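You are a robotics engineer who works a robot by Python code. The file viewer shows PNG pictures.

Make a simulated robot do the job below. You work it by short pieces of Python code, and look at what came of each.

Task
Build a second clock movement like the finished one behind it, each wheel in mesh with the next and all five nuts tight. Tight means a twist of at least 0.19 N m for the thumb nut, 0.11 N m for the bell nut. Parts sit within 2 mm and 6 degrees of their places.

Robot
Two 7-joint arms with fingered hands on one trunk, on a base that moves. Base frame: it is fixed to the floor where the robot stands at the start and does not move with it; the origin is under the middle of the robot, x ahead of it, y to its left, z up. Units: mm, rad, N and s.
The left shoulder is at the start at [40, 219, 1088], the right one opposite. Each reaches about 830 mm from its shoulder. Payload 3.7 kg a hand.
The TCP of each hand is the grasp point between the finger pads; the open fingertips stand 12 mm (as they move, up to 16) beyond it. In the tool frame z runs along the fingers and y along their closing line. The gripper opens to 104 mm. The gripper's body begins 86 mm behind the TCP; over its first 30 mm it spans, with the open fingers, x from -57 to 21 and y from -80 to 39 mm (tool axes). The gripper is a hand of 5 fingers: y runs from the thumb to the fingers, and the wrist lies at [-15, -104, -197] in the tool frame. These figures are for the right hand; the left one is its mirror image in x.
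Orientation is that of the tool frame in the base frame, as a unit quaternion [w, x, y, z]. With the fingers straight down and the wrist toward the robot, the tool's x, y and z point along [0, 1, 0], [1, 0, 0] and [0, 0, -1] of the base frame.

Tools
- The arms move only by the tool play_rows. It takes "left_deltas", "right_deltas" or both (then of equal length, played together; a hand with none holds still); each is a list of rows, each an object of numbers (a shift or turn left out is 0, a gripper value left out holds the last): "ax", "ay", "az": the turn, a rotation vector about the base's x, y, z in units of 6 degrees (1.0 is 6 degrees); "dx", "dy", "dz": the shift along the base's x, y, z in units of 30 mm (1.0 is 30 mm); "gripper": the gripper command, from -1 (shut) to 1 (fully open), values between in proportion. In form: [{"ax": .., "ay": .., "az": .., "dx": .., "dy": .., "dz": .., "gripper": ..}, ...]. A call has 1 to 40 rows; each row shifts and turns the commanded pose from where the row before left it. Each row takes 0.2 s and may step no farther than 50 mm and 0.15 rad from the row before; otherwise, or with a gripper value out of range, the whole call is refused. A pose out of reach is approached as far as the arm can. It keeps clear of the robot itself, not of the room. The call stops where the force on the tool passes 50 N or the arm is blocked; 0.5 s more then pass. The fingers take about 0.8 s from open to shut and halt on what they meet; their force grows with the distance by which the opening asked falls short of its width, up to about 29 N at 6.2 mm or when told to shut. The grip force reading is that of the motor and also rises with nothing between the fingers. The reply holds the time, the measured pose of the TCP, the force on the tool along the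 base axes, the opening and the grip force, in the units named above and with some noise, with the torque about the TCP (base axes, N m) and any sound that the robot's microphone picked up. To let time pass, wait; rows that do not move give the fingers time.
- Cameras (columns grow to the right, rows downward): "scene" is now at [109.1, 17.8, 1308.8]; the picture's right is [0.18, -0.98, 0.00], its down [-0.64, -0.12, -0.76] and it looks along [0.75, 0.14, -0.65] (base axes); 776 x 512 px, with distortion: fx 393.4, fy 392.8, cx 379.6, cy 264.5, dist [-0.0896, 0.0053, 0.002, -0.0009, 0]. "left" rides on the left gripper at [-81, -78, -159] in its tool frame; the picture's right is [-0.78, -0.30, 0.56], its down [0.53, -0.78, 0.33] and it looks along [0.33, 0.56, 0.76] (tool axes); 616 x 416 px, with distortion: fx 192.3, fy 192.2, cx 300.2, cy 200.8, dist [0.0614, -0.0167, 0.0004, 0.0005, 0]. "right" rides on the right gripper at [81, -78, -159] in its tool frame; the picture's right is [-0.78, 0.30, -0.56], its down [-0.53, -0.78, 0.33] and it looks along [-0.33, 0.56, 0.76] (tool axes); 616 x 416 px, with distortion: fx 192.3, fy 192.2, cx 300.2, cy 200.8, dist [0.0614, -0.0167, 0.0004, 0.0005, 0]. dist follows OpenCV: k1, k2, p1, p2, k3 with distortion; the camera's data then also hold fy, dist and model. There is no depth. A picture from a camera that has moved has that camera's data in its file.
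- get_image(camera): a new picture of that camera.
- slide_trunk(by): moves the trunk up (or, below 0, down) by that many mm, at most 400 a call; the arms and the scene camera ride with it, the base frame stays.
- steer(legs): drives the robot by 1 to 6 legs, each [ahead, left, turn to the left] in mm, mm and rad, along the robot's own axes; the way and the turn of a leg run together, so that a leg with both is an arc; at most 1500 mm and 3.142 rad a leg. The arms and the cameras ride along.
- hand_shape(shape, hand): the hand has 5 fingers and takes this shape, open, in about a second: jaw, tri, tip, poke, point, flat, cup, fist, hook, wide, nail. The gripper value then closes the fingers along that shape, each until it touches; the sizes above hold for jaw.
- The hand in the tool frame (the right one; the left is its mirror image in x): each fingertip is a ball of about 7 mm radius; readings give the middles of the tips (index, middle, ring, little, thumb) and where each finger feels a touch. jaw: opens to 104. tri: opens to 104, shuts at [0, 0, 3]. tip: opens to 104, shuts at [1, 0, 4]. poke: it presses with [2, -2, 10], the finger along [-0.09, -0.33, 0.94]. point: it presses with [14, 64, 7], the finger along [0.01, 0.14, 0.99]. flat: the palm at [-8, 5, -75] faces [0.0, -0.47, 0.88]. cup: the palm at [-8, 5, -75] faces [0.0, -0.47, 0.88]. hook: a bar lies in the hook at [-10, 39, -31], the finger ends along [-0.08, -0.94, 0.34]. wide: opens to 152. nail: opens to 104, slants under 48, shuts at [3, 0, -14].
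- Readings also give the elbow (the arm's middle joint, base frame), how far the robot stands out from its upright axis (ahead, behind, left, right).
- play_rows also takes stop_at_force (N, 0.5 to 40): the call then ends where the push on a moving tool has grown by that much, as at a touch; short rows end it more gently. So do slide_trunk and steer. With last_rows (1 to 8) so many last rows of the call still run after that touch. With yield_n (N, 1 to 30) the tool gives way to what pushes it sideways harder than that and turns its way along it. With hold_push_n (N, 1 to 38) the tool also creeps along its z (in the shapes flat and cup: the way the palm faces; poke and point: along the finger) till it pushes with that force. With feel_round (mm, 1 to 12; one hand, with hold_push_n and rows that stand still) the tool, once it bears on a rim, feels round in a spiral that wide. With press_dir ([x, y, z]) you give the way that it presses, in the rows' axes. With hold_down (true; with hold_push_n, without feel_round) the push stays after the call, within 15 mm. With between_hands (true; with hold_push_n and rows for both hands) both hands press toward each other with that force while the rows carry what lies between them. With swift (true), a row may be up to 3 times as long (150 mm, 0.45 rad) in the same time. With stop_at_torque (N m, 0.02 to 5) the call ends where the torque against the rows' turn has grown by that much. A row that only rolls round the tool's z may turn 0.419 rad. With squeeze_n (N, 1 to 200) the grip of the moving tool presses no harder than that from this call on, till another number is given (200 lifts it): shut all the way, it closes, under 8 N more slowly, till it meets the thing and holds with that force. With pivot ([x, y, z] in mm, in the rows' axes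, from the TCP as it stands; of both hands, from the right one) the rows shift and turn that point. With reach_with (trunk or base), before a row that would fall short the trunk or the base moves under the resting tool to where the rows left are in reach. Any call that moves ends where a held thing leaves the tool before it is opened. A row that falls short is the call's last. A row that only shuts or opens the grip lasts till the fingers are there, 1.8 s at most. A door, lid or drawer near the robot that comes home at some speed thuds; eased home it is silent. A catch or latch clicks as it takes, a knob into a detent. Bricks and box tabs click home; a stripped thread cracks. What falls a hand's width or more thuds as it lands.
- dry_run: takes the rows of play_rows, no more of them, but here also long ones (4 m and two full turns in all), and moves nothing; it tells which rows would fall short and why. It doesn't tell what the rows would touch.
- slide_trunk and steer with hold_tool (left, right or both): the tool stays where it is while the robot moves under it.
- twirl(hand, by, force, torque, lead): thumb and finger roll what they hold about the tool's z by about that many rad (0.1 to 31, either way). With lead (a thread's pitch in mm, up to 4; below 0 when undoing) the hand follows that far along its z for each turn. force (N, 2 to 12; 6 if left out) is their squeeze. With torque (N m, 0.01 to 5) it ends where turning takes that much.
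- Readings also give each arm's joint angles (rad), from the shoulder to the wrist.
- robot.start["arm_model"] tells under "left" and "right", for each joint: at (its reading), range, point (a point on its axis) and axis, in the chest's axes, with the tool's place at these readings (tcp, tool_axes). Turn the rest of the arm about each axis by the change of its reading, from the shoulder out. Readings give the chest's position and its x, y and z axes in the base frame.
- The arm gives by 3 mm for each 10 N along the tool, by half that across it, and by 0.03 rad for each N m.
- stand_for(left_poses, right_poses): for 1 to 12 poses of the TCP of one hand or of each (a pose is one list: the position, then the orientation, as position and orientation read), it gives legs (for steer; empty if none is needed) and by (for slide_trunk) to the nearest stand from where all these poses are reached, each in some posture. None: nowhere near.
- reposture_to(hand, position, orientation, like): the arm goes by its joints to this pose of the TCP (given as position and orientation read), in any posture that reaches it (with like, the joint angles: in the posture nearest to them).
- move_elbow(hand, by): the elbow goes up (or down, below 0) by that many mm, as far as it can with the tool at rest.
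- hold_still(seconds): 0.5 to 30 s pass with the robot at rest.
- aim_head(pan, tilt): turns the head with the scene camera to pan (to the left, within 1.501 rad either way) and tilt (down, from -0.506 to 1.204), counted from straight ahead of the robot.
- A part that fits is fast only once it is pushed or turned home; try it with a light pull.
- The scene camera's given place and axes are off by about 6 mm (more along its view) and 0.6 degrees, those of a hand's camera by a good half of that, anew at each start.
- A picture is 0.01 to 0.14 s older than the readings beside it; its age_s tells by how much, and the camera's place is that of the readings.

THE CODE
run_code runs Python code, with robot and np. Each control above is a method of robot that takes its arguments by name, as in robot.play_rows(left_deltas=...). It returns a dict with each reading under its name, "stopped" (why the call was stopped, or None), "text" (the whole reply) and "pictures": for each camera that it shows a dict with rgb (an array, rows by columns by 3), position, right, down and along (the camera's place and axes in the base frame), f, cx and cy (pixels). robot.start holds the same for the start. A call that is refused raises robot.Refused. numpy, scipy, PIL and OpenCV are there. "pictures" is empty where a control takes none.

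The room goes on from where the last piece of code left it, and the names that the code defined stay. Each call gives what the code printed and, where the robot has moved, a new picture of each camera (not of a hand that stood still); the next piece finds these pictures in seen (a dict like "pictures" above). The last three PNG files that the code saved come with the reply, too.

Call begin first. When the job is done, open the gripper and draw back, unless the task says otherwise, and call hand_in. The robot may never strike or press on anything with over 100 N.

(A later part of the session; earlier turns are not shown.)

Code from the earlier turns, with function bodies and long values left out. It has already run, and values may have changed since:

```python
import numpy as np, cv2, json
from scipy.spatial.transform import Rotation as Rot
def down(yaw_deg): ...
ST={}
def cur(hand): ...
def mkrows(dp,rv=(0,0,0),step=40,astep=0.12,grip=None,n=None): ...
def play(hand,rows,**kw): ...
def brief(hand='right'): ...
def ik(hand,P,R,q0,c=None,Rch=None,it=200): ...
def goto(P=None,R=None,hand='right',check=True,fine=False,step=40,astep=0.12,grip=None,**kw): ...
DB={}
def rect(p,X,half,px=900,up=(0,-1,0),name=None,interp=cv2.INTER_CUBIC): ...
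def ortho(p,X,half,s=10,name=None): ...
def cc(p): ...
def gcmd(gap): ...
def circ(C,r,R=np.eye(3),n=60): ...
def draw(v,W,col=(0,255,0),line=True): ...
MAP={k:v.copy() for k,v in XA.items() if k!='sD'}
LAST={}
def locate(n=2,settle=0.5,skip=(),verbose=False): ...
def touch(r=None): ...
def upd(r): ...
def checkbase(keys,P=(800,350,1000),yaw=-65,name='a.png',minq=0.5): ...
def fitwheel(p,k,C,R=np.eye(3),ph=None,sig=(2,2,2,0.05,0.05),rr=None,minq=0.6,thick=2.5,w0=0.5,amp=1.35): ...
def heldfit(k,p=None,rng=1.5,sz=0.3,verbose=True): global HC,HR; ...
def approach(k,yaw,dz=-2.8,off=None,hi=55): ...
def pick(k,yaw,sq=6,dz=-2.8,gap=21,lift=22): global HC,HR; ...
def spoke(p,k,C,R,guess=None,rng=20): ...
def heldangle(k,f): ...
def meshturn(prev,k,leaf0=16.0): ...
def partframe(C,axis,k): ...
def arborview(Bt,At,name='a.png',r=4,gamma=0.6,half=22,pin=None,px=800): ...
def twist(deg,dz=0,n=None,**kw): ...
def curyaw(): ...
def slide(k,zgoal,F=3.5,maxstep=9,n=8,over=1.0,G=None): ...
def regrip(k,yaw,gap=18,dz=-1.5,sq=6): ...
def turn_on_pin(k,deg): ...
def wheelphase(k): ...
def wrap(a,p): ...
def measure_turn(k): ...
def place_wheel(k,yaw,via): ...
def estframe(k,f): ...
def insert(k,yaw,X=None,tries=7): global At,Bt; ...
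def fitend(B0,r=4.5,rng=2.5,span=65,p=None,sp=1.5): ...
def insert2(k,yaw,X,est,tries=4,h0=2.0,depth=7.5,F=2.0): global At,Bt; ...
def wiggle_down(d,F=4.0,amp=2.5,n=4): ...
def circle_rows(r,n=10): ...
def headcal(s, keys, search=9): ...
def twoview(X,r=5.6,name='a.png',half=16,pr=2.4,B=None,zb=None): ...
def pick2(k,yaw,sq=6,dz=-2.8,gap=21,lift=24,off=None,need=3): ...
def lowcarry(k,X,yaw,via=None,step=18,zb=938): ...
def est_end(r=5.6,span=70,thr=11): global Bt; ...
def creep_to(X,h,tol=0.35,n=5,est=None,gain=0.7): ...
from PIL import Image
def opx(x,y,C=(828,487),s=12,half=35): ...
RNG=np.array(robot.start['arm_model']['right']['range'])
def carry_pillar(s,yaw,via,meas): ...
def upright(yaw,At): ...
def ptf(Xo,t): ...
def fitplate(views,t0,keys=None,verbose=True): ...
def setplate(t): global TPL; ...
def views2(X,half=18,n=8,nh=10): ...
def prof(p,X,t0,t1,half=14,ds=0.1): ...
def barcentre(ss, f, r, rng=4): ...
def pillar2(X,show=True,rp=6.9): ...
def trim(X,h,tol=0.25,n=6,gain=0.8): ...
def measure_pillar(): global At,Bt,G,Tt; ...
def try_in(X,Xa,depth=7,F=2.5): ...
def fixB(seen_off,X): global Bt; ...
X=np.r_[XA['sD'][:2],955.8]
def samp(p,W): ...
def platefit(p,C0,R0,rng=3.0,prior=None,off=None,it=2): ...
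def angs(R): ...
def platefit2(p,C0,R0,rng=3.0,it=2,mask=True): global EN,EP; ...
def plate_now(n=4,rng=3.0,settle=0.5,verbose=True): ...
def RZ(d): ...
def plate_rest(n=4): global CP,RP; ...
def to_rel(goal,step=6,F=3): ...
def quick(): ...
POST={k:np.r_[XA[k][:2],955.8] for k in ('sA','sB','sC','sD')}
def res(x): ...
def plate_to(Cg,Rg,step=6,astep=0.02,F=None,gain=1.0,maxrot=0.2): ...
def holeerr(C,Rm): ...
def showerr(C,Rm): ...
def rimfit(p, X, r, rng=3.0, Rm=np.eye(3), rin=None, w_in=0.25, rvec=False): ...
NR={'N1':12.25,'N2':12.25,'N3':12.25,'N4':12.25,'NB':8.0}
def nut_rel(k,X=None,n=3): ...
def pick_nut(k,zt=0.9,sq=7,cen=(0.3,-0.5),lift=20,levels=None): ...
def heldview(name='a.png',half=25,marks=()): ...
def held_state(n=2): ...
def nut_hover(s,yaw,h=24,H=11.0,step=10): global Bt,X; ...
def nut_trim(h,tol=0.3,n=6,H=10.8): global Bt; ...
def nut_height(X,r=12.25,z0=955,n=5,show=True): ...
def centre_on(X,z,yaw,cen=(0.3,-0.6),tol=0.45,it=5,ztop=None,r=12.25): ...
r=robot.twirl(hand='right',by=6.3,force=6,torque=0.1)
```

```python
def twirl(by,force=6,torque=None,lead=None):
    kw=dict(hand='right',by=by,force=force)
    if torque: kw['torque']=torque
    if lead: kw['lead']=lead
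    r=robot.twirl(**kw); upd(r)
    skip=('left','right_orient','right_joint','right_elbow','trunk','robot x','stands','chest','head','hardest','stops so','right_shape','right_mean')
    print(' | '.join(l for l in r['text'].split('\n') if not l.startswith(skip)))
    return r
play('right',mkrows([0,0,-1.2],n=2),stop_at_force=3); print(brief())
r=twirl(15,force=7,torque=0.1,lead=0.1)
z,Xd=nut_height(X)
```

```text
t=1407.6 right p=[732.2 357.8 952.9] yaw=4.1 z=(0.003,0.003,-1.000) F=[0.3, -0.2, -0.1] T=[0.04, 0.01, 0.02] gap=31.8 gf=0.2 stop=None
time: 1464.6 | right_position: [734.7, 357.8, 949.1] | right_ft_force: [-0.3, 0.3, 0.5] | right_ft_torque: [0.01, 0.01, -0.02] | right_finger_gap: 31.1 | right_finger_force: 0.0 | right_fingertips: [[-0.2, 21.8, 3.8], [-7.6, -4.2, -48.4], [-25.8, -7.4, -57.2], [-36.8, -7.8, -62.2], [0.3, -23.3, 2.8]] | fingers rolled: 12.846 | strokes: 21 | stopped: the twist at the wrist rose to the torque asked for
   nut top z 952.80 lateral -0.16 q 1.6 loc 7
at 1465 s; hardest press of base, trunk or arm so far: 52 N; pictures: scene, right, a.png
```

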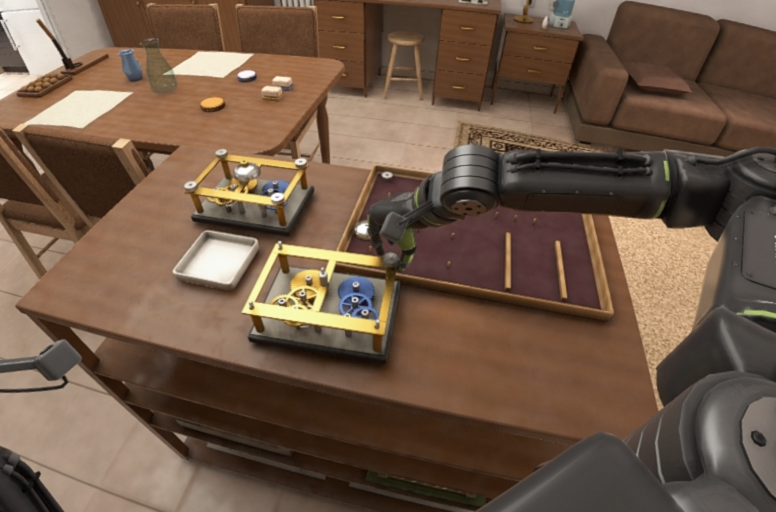

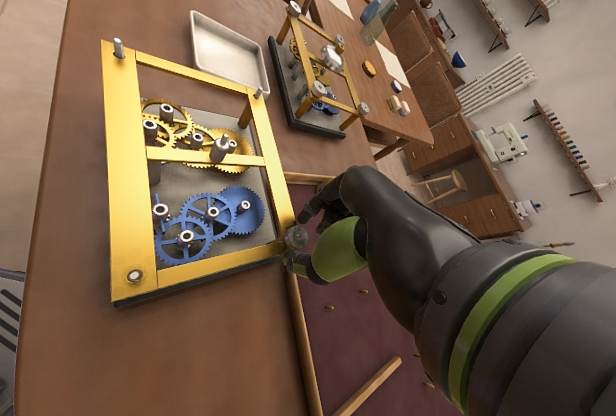

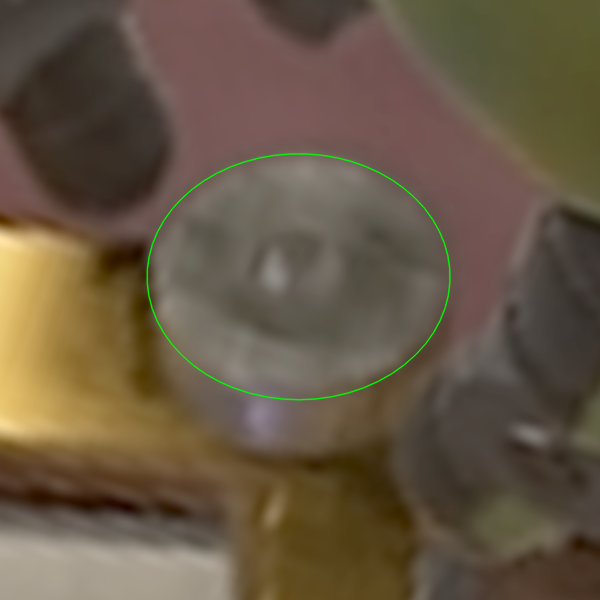

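```python
play('right',mkrows([0,0,0],grip=gcmd(36),n=2))
play('right',mkrows([0,0,8],step=4),stop_at_force=4); print(brief())
goto(None,down(10),astep=0.1)
centre_on(X,953.0,10,ztop=952.5)
print(brief(),touch())
r=twirl(4,force=12,torque=0.26)
print(brief())
z,Xd=nut_height(X)
```

```text
t=1466.6 right p=[733.7 357.9 957.4] yaw=-31.0 z=(0.013,-0.002,-1.000) F=[0.2, -0.9, -0.1] T=[-0.02, 0.0, 0.0] gap=35.9 gf=0.0 stop=None
   centre [-1.78, -0.44, -6.42] [-0.1, 0.2, -0.1] 6
   centre [0.5, 0.13, 0.96] [-0.1, 0.2, -0.0] 6
   centre [0.0, 0.15, -0.04] [-0.2, 0.3, -0.0] 6
t=1471.6 right p=[732.3 358.2 952.7] yaw=10.1 z=(0.005,0.003,-1.000) F=[-0.2, -0.4, -0.4] T=[-0.04, -0.04, 0.03] gap=36.2 gf=0.0 stop=None None
time: 1522.5 | right_position: [725.3, 370.5, 960.0] | right_ft_force: [0.9, 0.3, 0.2] | right_ft_torque: [0.0, 0.0, -0.01] | right_finger_gap: 43.0 | right_finger_force: 0.2 | right_fingertips: [[-1.9, 27.2, 4.2], [-9.0, -4.3, -46.6], [-25.1, -7.4, -54.6], [-36.8, -7.8, -62.2], [-0.4, -28.8, 3.2]] | fingers rolled: 0.838 | strokes: 2 | stopped: it turns too hard, or the strokes slip, at about 0.12 N m
t=1522.5 right p=[725.3 370.5 960. ] yaw=29.7 z=(-0.009,0.005,-1.000) F=[0.9, 0.3, 0.2] T=[0.0, 0.0, -0.01] gap=43.0 gf=0.2 stop=it turns too hard, or the strokes slip, at about 0.12 N m
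   nut top z 953.22 lateral 0.08 q 2.2 loc 5
at 1523 s; hardest press of base, trunk or arm so far: 52 N; pictures: scene, right, a.png
```

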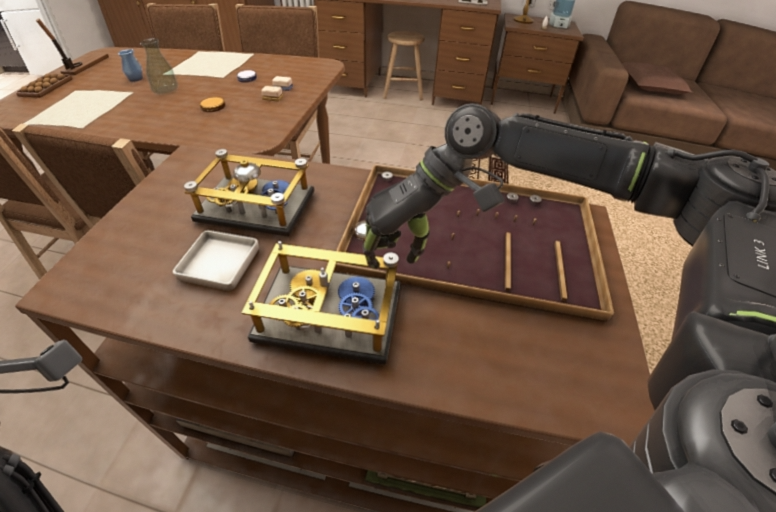

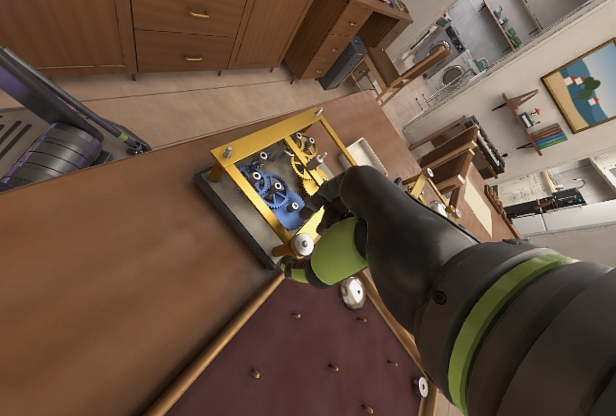

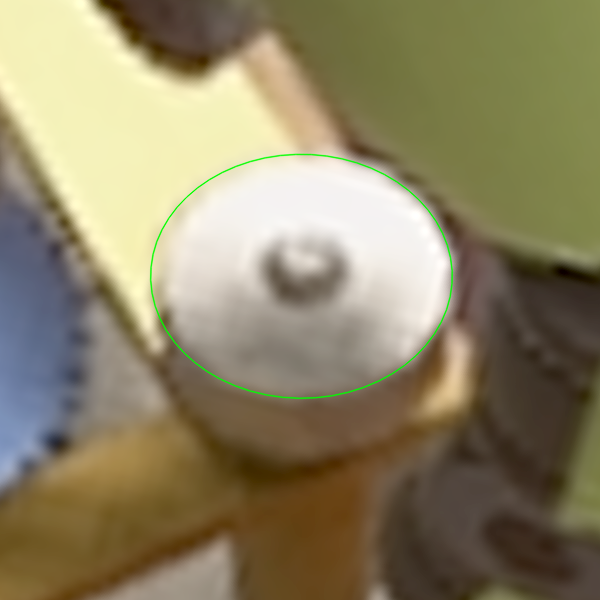

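```python
play('right',mkrows([0,0,25],step=8),stop_at_force=4); print(brief())
upd(robot.hand_shape(shape='tri',hand='right'))
play('right',mkrows([0,0,0],grip=gcmd(36),n=4))
goto(np.r_[X[:2],985],down(20),astep=0.1)
centre_on(X,966,20,cen=(-0.3,-0.8),ztop=952.6,tol=0.7)
centre_on(X,952.6,20,cen=(-0.3,-0.8),ztop=952.6)
print(brief(),touch())
def tq(n=4):
    T=[];F=[]
    for i in range(n):
        upd(robot.hold_still(seconds=0.5)); T.append(ST['right_ft_torque']); F.append(ST['right_mean force'])
    return np.mean(T,0),np.mean(F,0)
T0,F0=tq(); print(np.round(T0,3).tolist(),F0)
play('right',mkrows([0,0,0],grip=-1,n=1),squeeze_n=20)
T,F=tq(3); print(np.round(T,3).tolist(),F,brief(),touch())
```

```text
t=1524.5 right p=[725.8 370.1 984.7] yaw=29.7 z=(-0.008,0.002,-1.000) F=[0.3, 0.2, -0.3] T=[0.01, 0.01, -0.01] gap=43.0 gf=0.0 stop=None
   centre [-0.2, -1.6, -19.57] [-0.0, 0.1, -0.1] 3
   centre [0.4, -0.67, 0.35] [-0.1, 0.1, -0.1] 4
   centre [0.43, -0.7, -13.19] [-0.1, 0.1, -0.1] 4
   centre [0.36, -0.39, 0.7] [-0.1, 0.1, -0.1] 5
   centre [-0.59, -0.01, 0.6] [-0.0, 0.2, -0.0] 5
   centre [0.11, 0.61, -0.27] [-0.1, 0.1, -0.1] 5
   centre [-0.55, 0.23, -0.44] [0.0, 0.1, -0.1] 5
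t=1536.5 right p=[733.1 359.1 954. ] yaw=20.1 z=(0.003,0.000,-1.000) F=[-0.3, -0.5, 0.9] T=[0.0, 0.01, 0.01] gap=36.4 gf=0.2 stop=None None
[0.012, 0.005, 0.008] [ 0.3 -0.1 -0. ]
[0.013, 0.003, -0.007] [ 0.1  0.5 -0.1] t=1541.5 right p=[733.1 359.1 954.1] yaw=20.1 z=(0.003,0.000,-1.000) F=[0.2, 1.4, -0.6] T=[0.04, 0.01, 0.0] gap=17.1 gf=13.7 stop=None [[6.5, 10.0, 3.7], [-6.9, 10.7, 3.6], None, None, [0.0, -12.1, 2.3]]
at 1542 s; hardest press of base, trunk or arm so far: 52 N; pictures: scene, right
```

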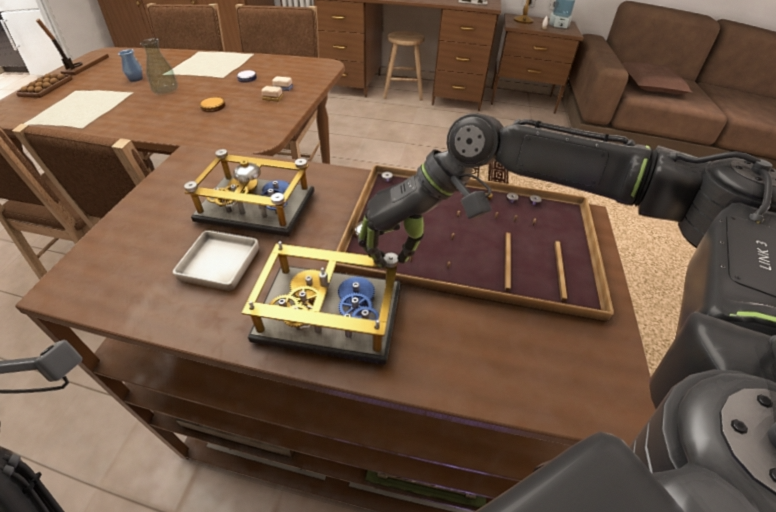

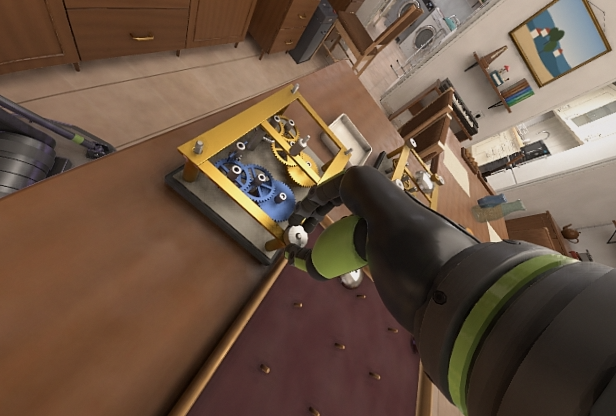

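```python
play('right',mkrows([0,0,0],grip=gcmd(31),n=3)); upd(robot.hold_still(seconds=0.5))
play('right',mkrows([0,0,-6],n=10),stop_at_force=2.5); print(brief(),touch())
upd(robot.hold_still(seconds=0.5)); print(brief(),touch(),ST['right_mean force'])
locate(n=3); print(LAST['P'])
```

```text
t=1545.7 right p=[729.5 358.3 950. ] yaw=20.0 z=(0.006,0.001,-1.000) F=[-0.5, 0.7, 1.5] T=[0.02, -0.01, -0.01] gap=30.5 gf=0.1 stop=stopped in row 8 (right hand): the force on the tool changed by as much as was asked; the commanded pose now lies on the row's line, as far along as the tool got [[4.7, 25.5, 11.5], None, None, None, None]
t=1546.2 right p=[731.7 357.6 950. ] yaw=20.0 z=(0.006,0.001,-1.000) F=[0.1, -0.1, -0.2] T=[0.01, -0.01, -0.02] gap=32.0 gf=0.0 stop=None [None, [-12.7, 20.3, 11.8], None, None, None] [-0.31, 0.31, 1.0]
[731.5 358.8 950.1]
at 1547 s; hardest press of base, trunk or arm so far: 52 N; pictures: scene, right
```

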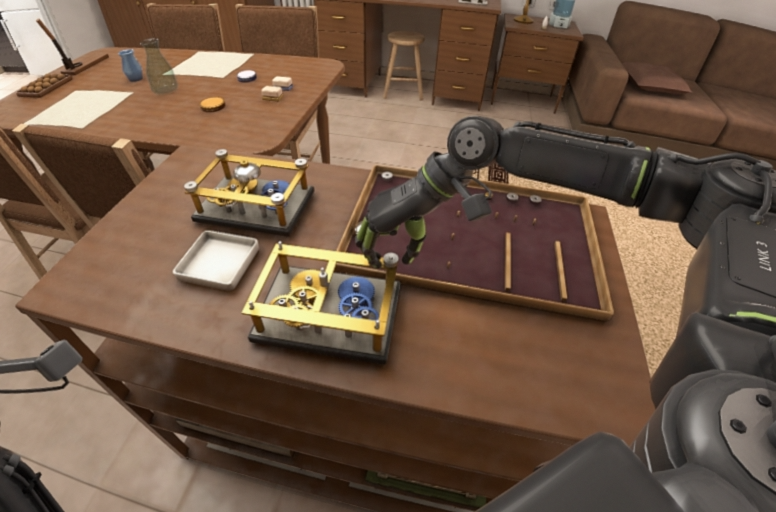

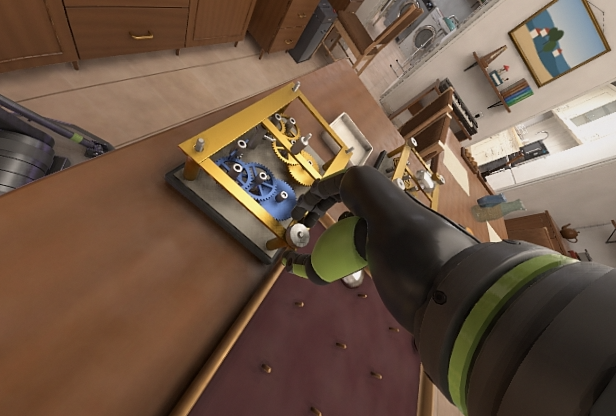

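```python
play('right',mkrows([1.0,0.6,1.3],n=2)); print(brief(),touch())
play('right',mkrows([0,0,0],grip=-1,n=1),squeeze_n=20)
T,F=tq(3); print(np.round(T,3).tolist(),F,brief(),touch())
def wturn(deg,n=2,**kw):
    piv=cur('right')[1]@np.array([-0.3,-0.8,0])
    play('right',mkrows([0,0,0],[0,0,np.radians(deg)],n=n),pivot=[float(x) for x in piv],**kw)
def yaw_now():
    R=cur('right')[1]; return np.degrees(np.arctan2(R[1,1],R[0,1]))
for i in range(10):
    wturn(-4)
    T,F=tq(2)
    print('yaw %.1f Tz %.3f'%(yaw_now(),T[2]),np.round(F,1).tolist(),ST['right_finger_gap'],ST['right_finger_force'],[t for t in (touch() or []) if t],ST['stopped'])
    if T[2]>0.23 or not touch() or np.linalg.norm(F)>12: break
```

```text
t=1547.3 right p=[731.1 358.8 950.5] yaw=20.0 z=(0.006,0.001,-1.000) F=[0.2, 0.6, 0.0] T=[-0.02, -0.01, 0.01] gap=32.1 gf=0.1 stop=None None
[0.003, -0.007, 0.013] [ 0.7  0.7 -0. ] t=1550.7 right p=[731.7 358.8 951. ] yaw=20.2 z=(0.003,0.000,-1.000) F=[1.3, -0.4, -1.2] T=[0.01, -0.02, 0.03] gap=18.4 gf=13.7 stop=None [[5.6, 10.1, 4.1], [-7.2, 11.0, 3.0], None, None, [0.4, -11.6, 2.1]]
yaw 16.5 Tz 0.075 [-0.0, 2.4, 1.7] 16.7 19.9 [[6.3, 9.9, 3.8], [-7.0, 10.5, 2.8], [-0.5, -12.0, 3.8]] None
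yaw 12.3 Tz 0.105 [-0.9, 2.7, 0.4] 16.4 20.3 [[7.7, 10.0, 3.6], [-6.4, 11.1, 3.1], [-1.0, -12.6, 2.7]] None
yaw 8.3 Tz 0.130 [-0.8, 2.7, 0.2] 15.9 19.9 [[7.1, 9.2, 4.4], [-6.4, 10.9, 2.9], [-2.3, -12.1, 2.6]] None
yaw 4.6 Tz 0.190 [-0.1, 2.5, 0.0] 15.5 19.8 [[6.9, 8.6, 4.5], [-5.9, 12.3, 2.6], [-2.3, -12.2, 2.8]] None
yaw 0.2 Tz 0.215 [-1.1, 4.1, 0.3] 15.8 20.2 [[7.1, 8.8, 4.1], [-5.6, 12.2, 2.7], [-0.9, -11.8, 2.5]] None
yaw -3.6 Tz 0.200 [-0.7, 2.3, 0.1] 15.8 20.5 [[5.4, 9.7, 4.9], [-7.4, 10.3, 2.8], [1.1, -11.9, 3.4]] None
yaw -7.5 Tz 0.240 [-0.8, 4.5, -0.3] 16.0 19.8 [[6.4, 9.0, 3.8], [-7.1, 11.7, 2.5], [0.3, -12.0, 4.0]] None
at 1563 s; hardest press of base, trunk or arm so far: 52 N; pictures: scene, right
```

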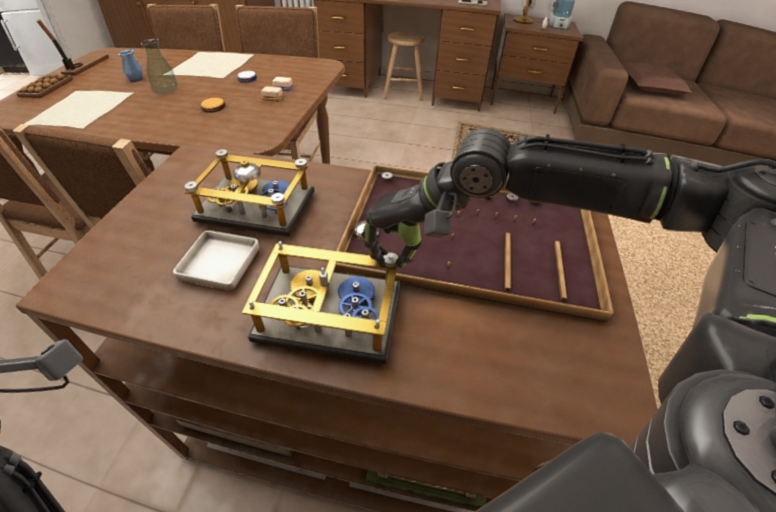

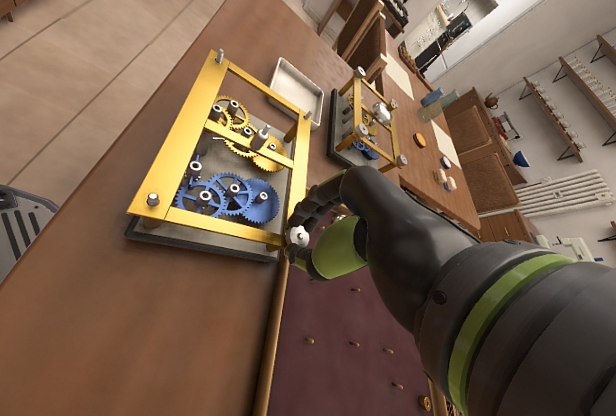

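```python
T,F=tq(6); print(np.round(T,3).tolist(),F)
for i in range(6):
    if T[2]>0.262: break
    wturn(-3)
    T,F=tq(4)
    print('yaw %.1f Tz %.3f'%(yaw_now(),T[2]),np.round(F,1).tolist(),ST['right_finger_gap'],ST['right_finger_force'],[t for t in (touch() or []) if t],ST['stopped'],[l for l in ST['text'].split('\n') if 'heard' in l])
    if not touch() or np.linalg.norm(F)>12: break
```

```text
[0.042, 0.017, 0.18] [-1.4  4.2 -0. ]
yaw -10.7 Tz 0.225 [-0.6, 4.6, -0.1] 16.6 20.0 [[5.3, 10.0, 4.7], [-7.5, 12.1, 3.2], [0.0, -11.5, 2.1]] None []
yaw -13.5 Tz 0.235 [-0.4, 4.7, 0.4] 15.9 19.4 [[5.9, 9.9, 3.5], [-7.8, 11.6, 3.5], [-0.1, -11.8, 2.1]] None []
yaw -16.5 Tz 0.245 [0.8, 5.7, 0.8] 16.0 20.3 [[5.8, 11.1, 3.7], [-9.0, 11.1, 2.8], [-1.1, -12.0, 1.8]] None []
yaw -19.4 Tz 0.273 [1.1, 5.2, 0.0] 14.9 20.0 [[6.3, 9.8, 4.0], [-8.6, 11.0, 3.2], [-0.7, -11.6, 2.7]] None []
at 1577 s; hardest press of base, trunk or arm so far: 52 N; pictures: scene, right
```

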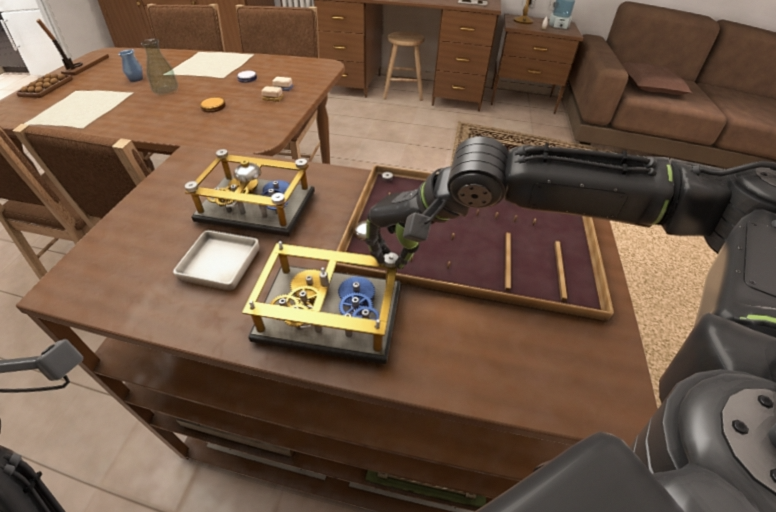

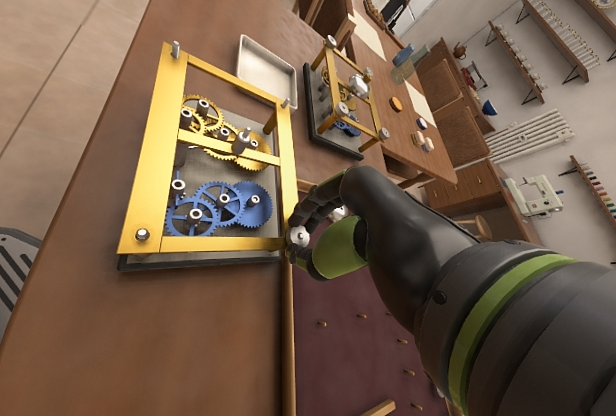

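```python
play('right',mkrows([0,0,0],grip=gcmd(34),n=3)); upd(robot.hold_still(seconds=0.5)); print(brief(),touch())
play('right',mkrows([0,0,35],step=8),stop_at_force=4); print(brief())
z,Xd=nut_height(X)
MAP['NC']=np.r_[X[:2],952.6]; MAP.pop('NC')
ims=[ortho(cc(DB['c3']),np.array([545,25,880.5]),85,s=8), ortho(cc(DB['c1']),np.array([820,50,880.5]),42.5,s=16)]
Image.fromarray(ims[0]).save('b.png'); Image.fromarray(ims[1][::2,::2]).save('c.png')
```

```text
t=1580.0 right p=[732.3 359.4 951.1] yaw=-19.4 z=(0.010,-0.000,-1.000) F=[0.1, 0.0, 0.2] T=[-0.02, 0.05, 0.05] gap=35.2 gf=0.1 stop=None None
t=1581.8 right p=[731.3 359.4 987.6] yaw=-19.9 z=(0.006,-0.005,-1.000) F=[-0.3, 0.6, -0.7] T=[0.01, -0.01, 0.0] gap=35.2 gf=0.0 stop=None
   nut top z 953.34 lateral 0.11 q 2.5 loc 6
at 1582 s; hardest press of base, trunk or arm so far: 52 N; pictures: scene, right, a.png, b.png, c.png
```

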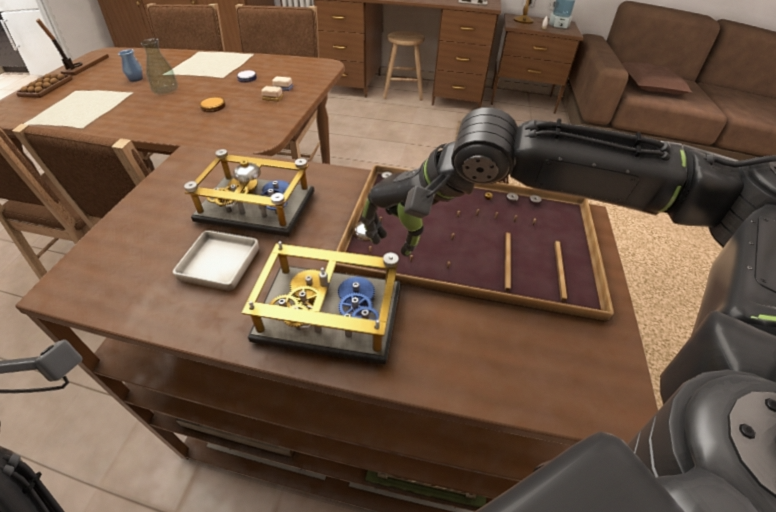

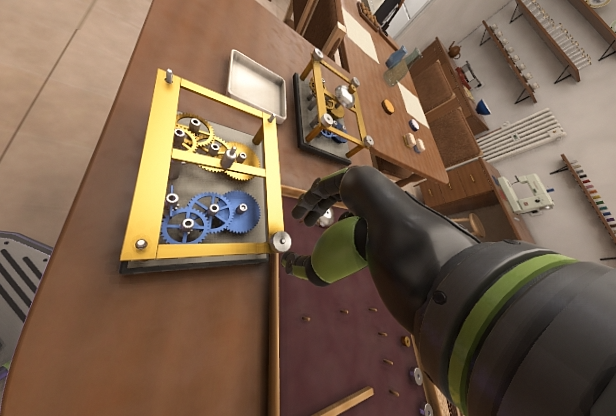

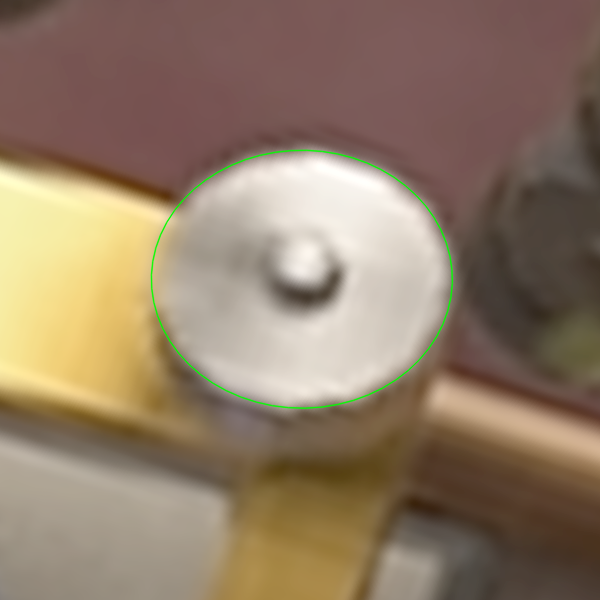

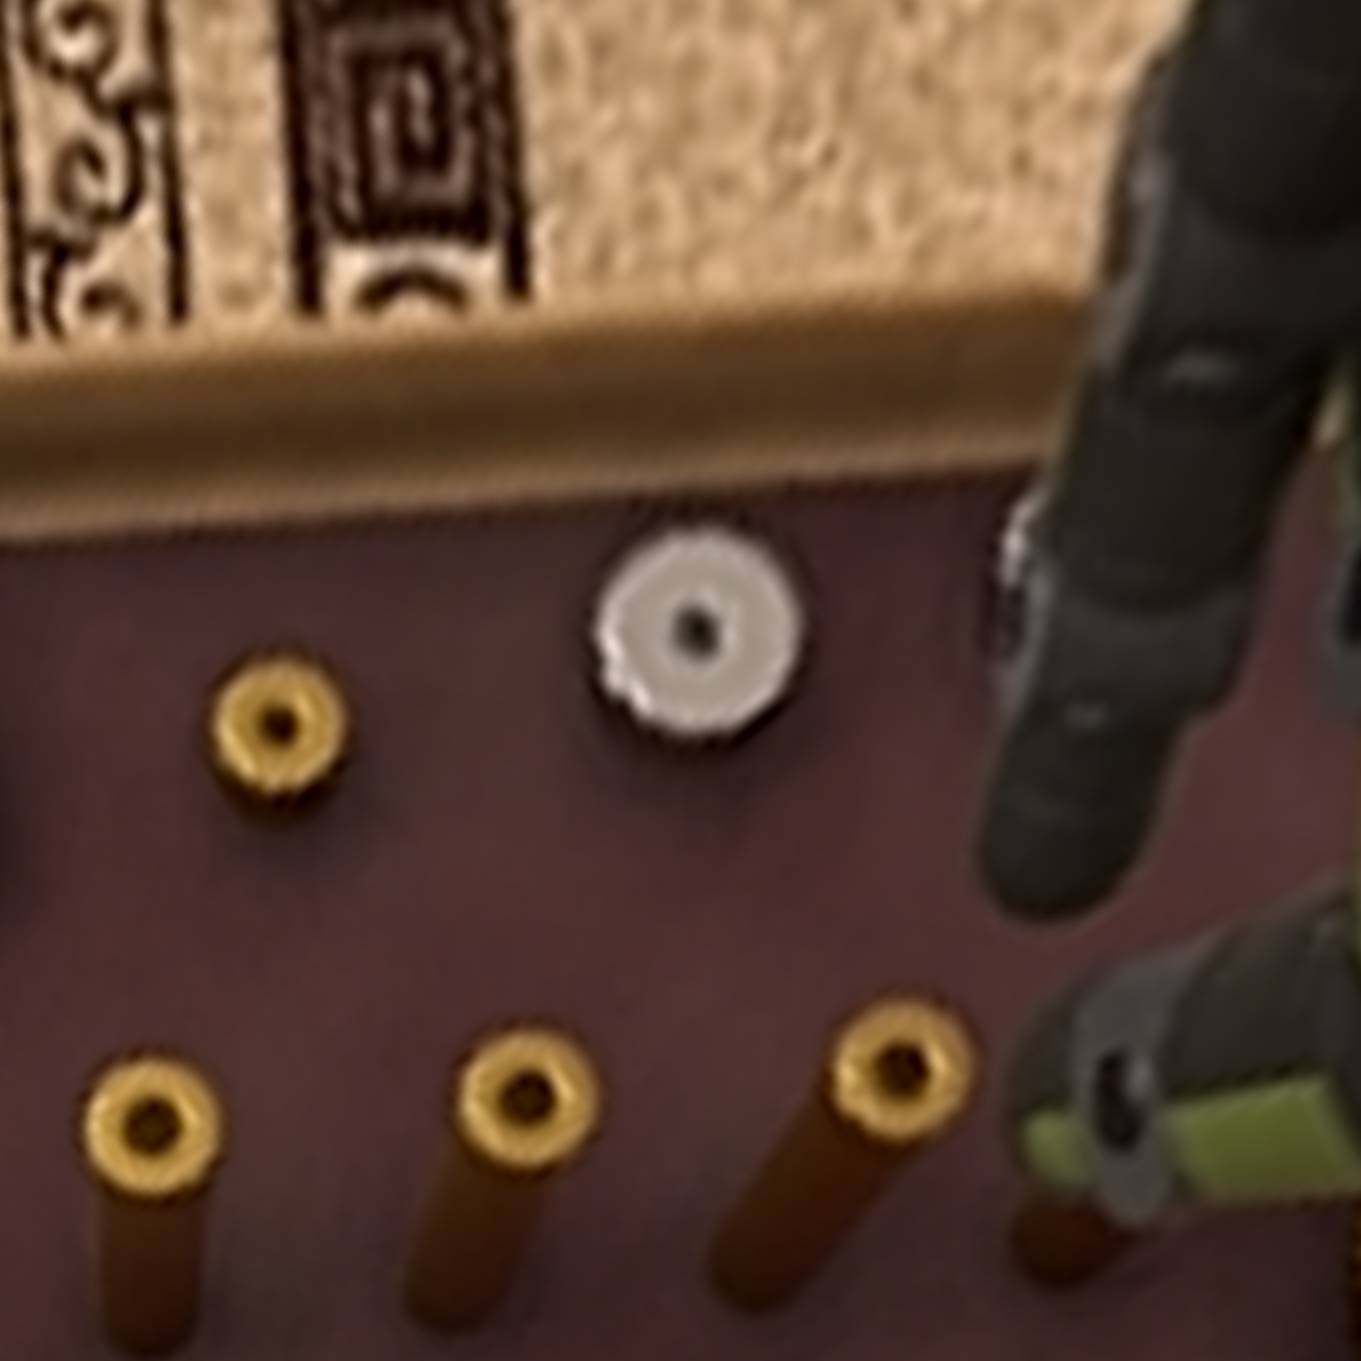

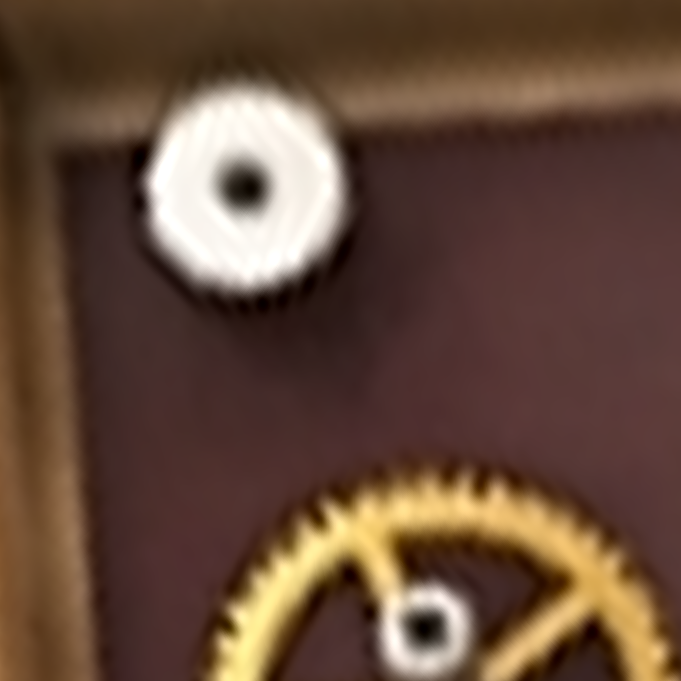

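```python
goto([700,300,1000],down(-50),astep=0.12)
upd(robot.hand_shape(shape='poke',hand='right')); upd(robot.hold_still(seconds=0.5))
print(brief(),ST['right_fingertips'])
q0=np.array(ST['right_joint angles'])
def tilt(yaw,deg):
    R=down(yaw); return Rot.from_rotvec(-np.radians(deg)*R[:,0]).as_matrix()@R
print(tilt(-86,15))
for k in ('N3','N4'):
    for t_ in (0,10,19):
        R=tilt(-86,t_); P=MAP[k]-R@np.array([2,0,3.])+[0,0,7]
        q,e=ik('right',P,R,q0); m=np.minimum(q-RNG[:,0],RNG[:,1]-q)
        print(k,t_,round(float(e),2),round(float(m.min()),2),int(m.argmin()),np.round(q,2).tolist())
```

```text
t=1586.4 right p=[701.2 299.2 999.5] yaw=-49.9 z=(-0.001,0.008,-1.000) F=[0.5, -0.6, 0.2] T=[-0.02, 0.03, -0.03] gap=0.0 gf=0.0 stop=None [[2.1, 0.0, 2.1], [-9.3, -3.7, -47.0], [-25.4, -7.0, -54.6], [-37.8, -8.6, -61.6], [6.3, -2.9, -40.2]]
[[ 1.   0.1  0. ]
 [ 0.1 -1.  -0.3]
 [ 0.   0.3 -1. ]]
N3 0 0.0 0.7 3 [1.32, 1.02, -1.53, 0.74, 1.27, -0.79, 0.6]
N3 10 0.0 0.96 3 [1.28, 1.13, -1.57, 1.0, 0.94, -0.67, 0.98]
N3 19 0.0 0.98 2 [1.22, 1.19, -1.59, 1.14, 0.56, -0.62, 1.36]
N4 0 0.0 0.63 3 [1.3, 1.07, -1.53, 0.67, 1.4, -0.75, 0.43]
N4 10 0.0 0.91 3 [1.27, 1.2, -1.59, 0.95, 1.07, -0.58, 0.84]
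N4 19 0.0 0.94 2 [1.22, 1.26, -1.62, 1.1, 0.63, -0.51, 1.3]
at 1586 s; hardest press of base, trunk or arm so far: 52 N; pictures: scene, right
```

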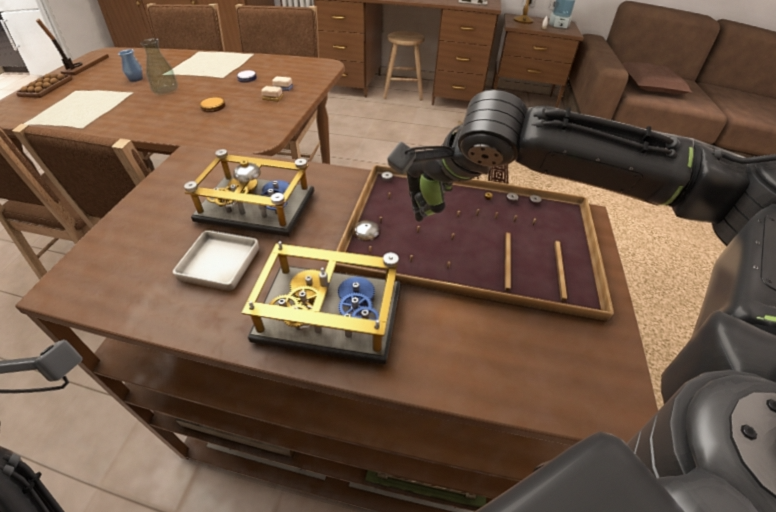

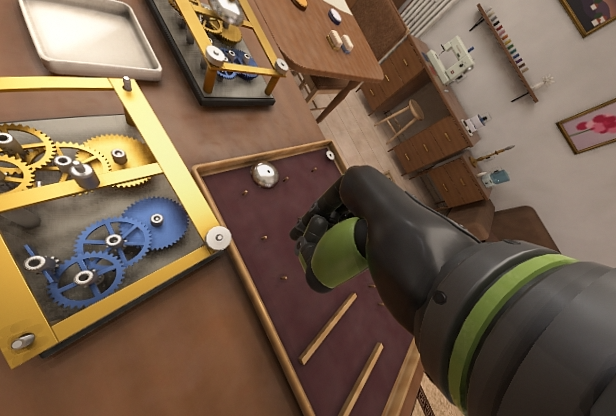

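```python
def find_nut(k,X0=None,rng=4,n=4):
    locate(n=n,skip=(k,))
    Xd,q_=rimfit(LAST['p'],(MAP[k] if X0 is None else np.array(X0,float)),NR[k],rng=rng,rin=3.2 if k!='NB' else 2.7)
    print('  ',k,np.round(Xd,1).tolist(),round(q_,2),'loc',list(LAST['ob']))
    return Xd,q_
def drag_nut(k,d,yaw=-86,R=None):
    R=down(yaw) if R is None else R
    tipc=np.array([2.1,0,2.1])
    Xn=MAP[k]
    assert goto(Xn-R@tipc+[0,0,50],R,step=25,astep=0.12)
    Xn,q_=find_nut(k); assert q_>1.6
    e=Xn+[0,0,13]-(LAST['P']+LAST['R']@tipc)
    play('right',mkrows(e,step=8),stop_at_force=3); print(brief())
    play('right',mkrows([0,0,-12],n=10),stop_at_force=2.5); print(brief(),touch())
    if ST['stopped'] is None: return False
    MAP.pop(k)
    play('right',mkrows([0,0,0],n=2)+mkrows([d[0],d[1],0],step=3),hold_push_n=2.5,press_dir=[0,0,-1]); print(brief(),touch())
    play('right',mkrows([0,0,45],step=10))
    Xd,q_=find_nut(k,Xn+[d[0],d[1],0],rng=9)
    Xd,q_=find_nut(k,Xd,rng=2)
    MAP[k]=Xd
    Image.fromarray(ortho(LAST['p'],Xd,45,s=8)).save('a.png')
    return True
goto([560,120,990],down(-86),astep=0.12)
drag_nut('N3',(0,24))
```

```text
N3 [542.9, 17.6, 880.1] 2.49 loc ['NB']
t=1593.4 right p=[540.   17.  894.3] yaw=-86.0 z=(-0.002,-0.008,-1.000) F=[0.2, 0.5, -0.1] T=[0.0, 0.0, -0.04] gap=0.0 gf=0.0 stop=None
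t=1595.8 right p=[539.6  18.7 886.8] yaw=-86.0 z=(-0.002,-0.008,-1.000) F=[-0.2, 1.3, -0.2] T=[0.03, 0.03, 0.01] gap=0.0 gf=0.1 stop=stopped in row 9 (right hand): the force on the tool changed by as much as was asked; the commanded pose now lies on the row's line, as far along as the tool got [[1.7, 3.9, 9.3], None, None, None, None]
t=1598.3 right p=[539.5  41.9 886.2] yaw=-86.0 z=(-0.002,-0.010,-1.000) F=[-0.2, -0.3, 2.7] T=[0.03, 0.03, 0.01] gap=0.0 gf=0.2 stop=None [[-1.5, 0.7, 9.3], None, None, None, None]
   N3 [543.6, 41.7, 880.1] 4.02 loc ['NB']
   N3 [543.6, 41.7, 880.1] 1.79 loc ['NB']
at 1601 s; hardest press of base, trunk or arm so far: 52 N; pictures: scene, right, a.png
```

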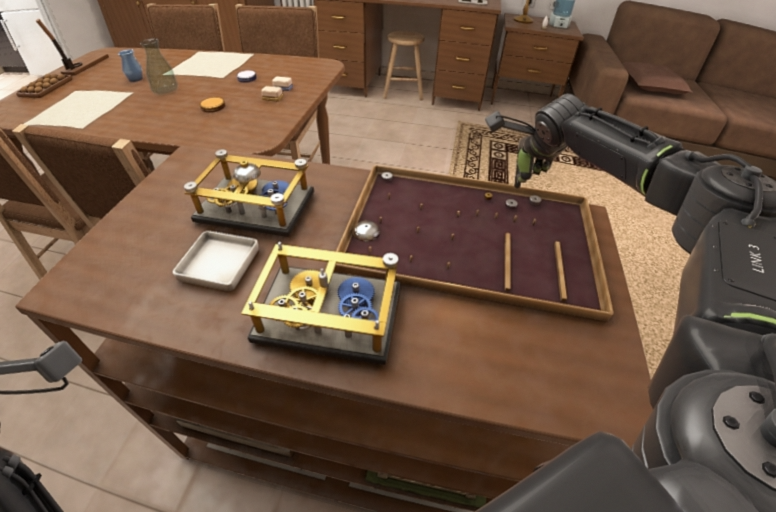

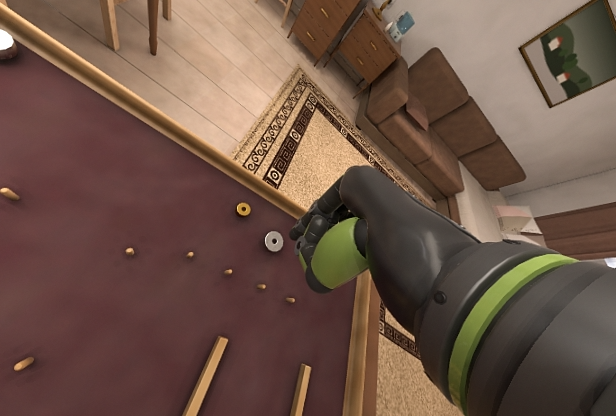

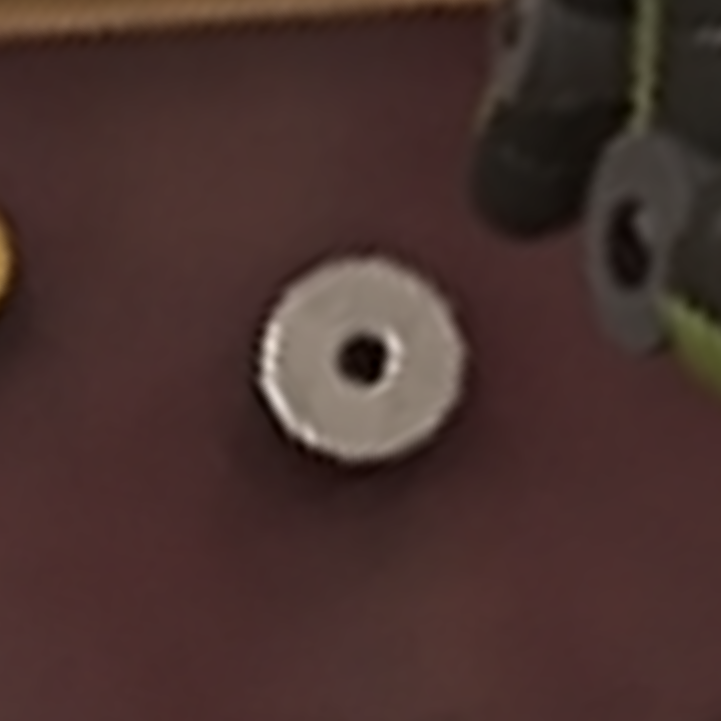

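```python
drag_nut('N4',(0,30))
goto([540,60,960],down(-86))
upd(robot.hand_shape(shape='tri',hand='right'))
play('right',mkrows([0,0,0],grip=gcmd(35),n=4))
q0=np.array(ST['right_joint angles'])
for s in ('sA','sB','sD'):
    out=[]
    for yaw in (-85,-60,-40,-20,0,20,40,60):
        q,e=ik('right',np.r_[POST[s][:2],955],down(yaw),q0); m=np.minimum(q-RNG[:,0],RNG[:,1]-q)
        out.append((yaw,round(float(e),1),round(float(m.min()),2),int(m.argmin())))
    print(s,out)
```

```text
N4 [492.4, 8.2, 880.5] 2.59 loc ['NB', 'N3']
t=1605.3 right p=[489.3   9.  896.8] yaw=-86.1 z=(-0.010,-0.002,-1.000) F=[-0.5, -0.1, 0.0] T=[0.0, -0.01, 0.0] gap=0.0 gf=0.0 stop=None
t=1607.8 right p=[490.4   7.2 888.5] yaw=-86.1 z=(-0.010,-0.002,-1.000) F=[0.5, 0.6, 1.2] T=[0.0, 0.0, 0.02] gap=0.0 gf=0.0 stop=stopped in row 10 (right hand): the force on the tool changed by as much as was asked; the commanded pose now lies on the row's line, as far along as the tool got [[4.9, 3.9, 11.1], None, None, None, None]
t=1610.7 right p=[489.5  38.6 888.7] yaw=-86.1 z=(-0.010,-0.002,-1.000) F=[-0.3, 0.9, 2.1] T=[0.0, 0.0, -0.03] gap=0.0 gf=0.1 stop=None [[4.9, 4.3, 10.7], None, None, None, None]
   N4 [492.7, 34.9, 880.5] 4.03 loc ['NB', 'N3']
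   N4 [492.6, 34.9, 880.5] 1.75 loc ['NB', 'N3']
sA [(-85, 0.0, 0.26, 5), (-60, 0.0, 0.53, 5), (-40, 0.0, 0.77, 5), (-20, 0.0, 0.93, 3), (0, 0.0, 1.04, 3), (20, 0.0, 0.97, 5), (40, 0.0, 0.75, 5), (60, 0.0, 0.49, 5)]
sB [(-85, 0.0, 0.02, 5), (-60, 0.0, 0.25, 5), (-40, 0.0, 0.5, 5), (-20, 0.0, 0.56, 3), (0, 0.0, 0.63, 3), (20, 0.0, 0.75, 3), (40, 0.0, 0.92, 3), (60, 0.0, 0.75, 5)]
sD [(-85, 0.0, 0.02, 5), (-60, 0.0, 0.02, 3), (-40, 0.0, 0.02, 3), (-20, 0.0, 0.06, 3), (0, 0.0, 0.16, 3), (20, 0.0, 0.29, 3), (40, 0.0, 0.43, 3), (60, 0.0, 0.57, 3)]
at 1618 s; hardest press of base, trunk or arm so far: 52 N; pictures: scene, right, a.png
```

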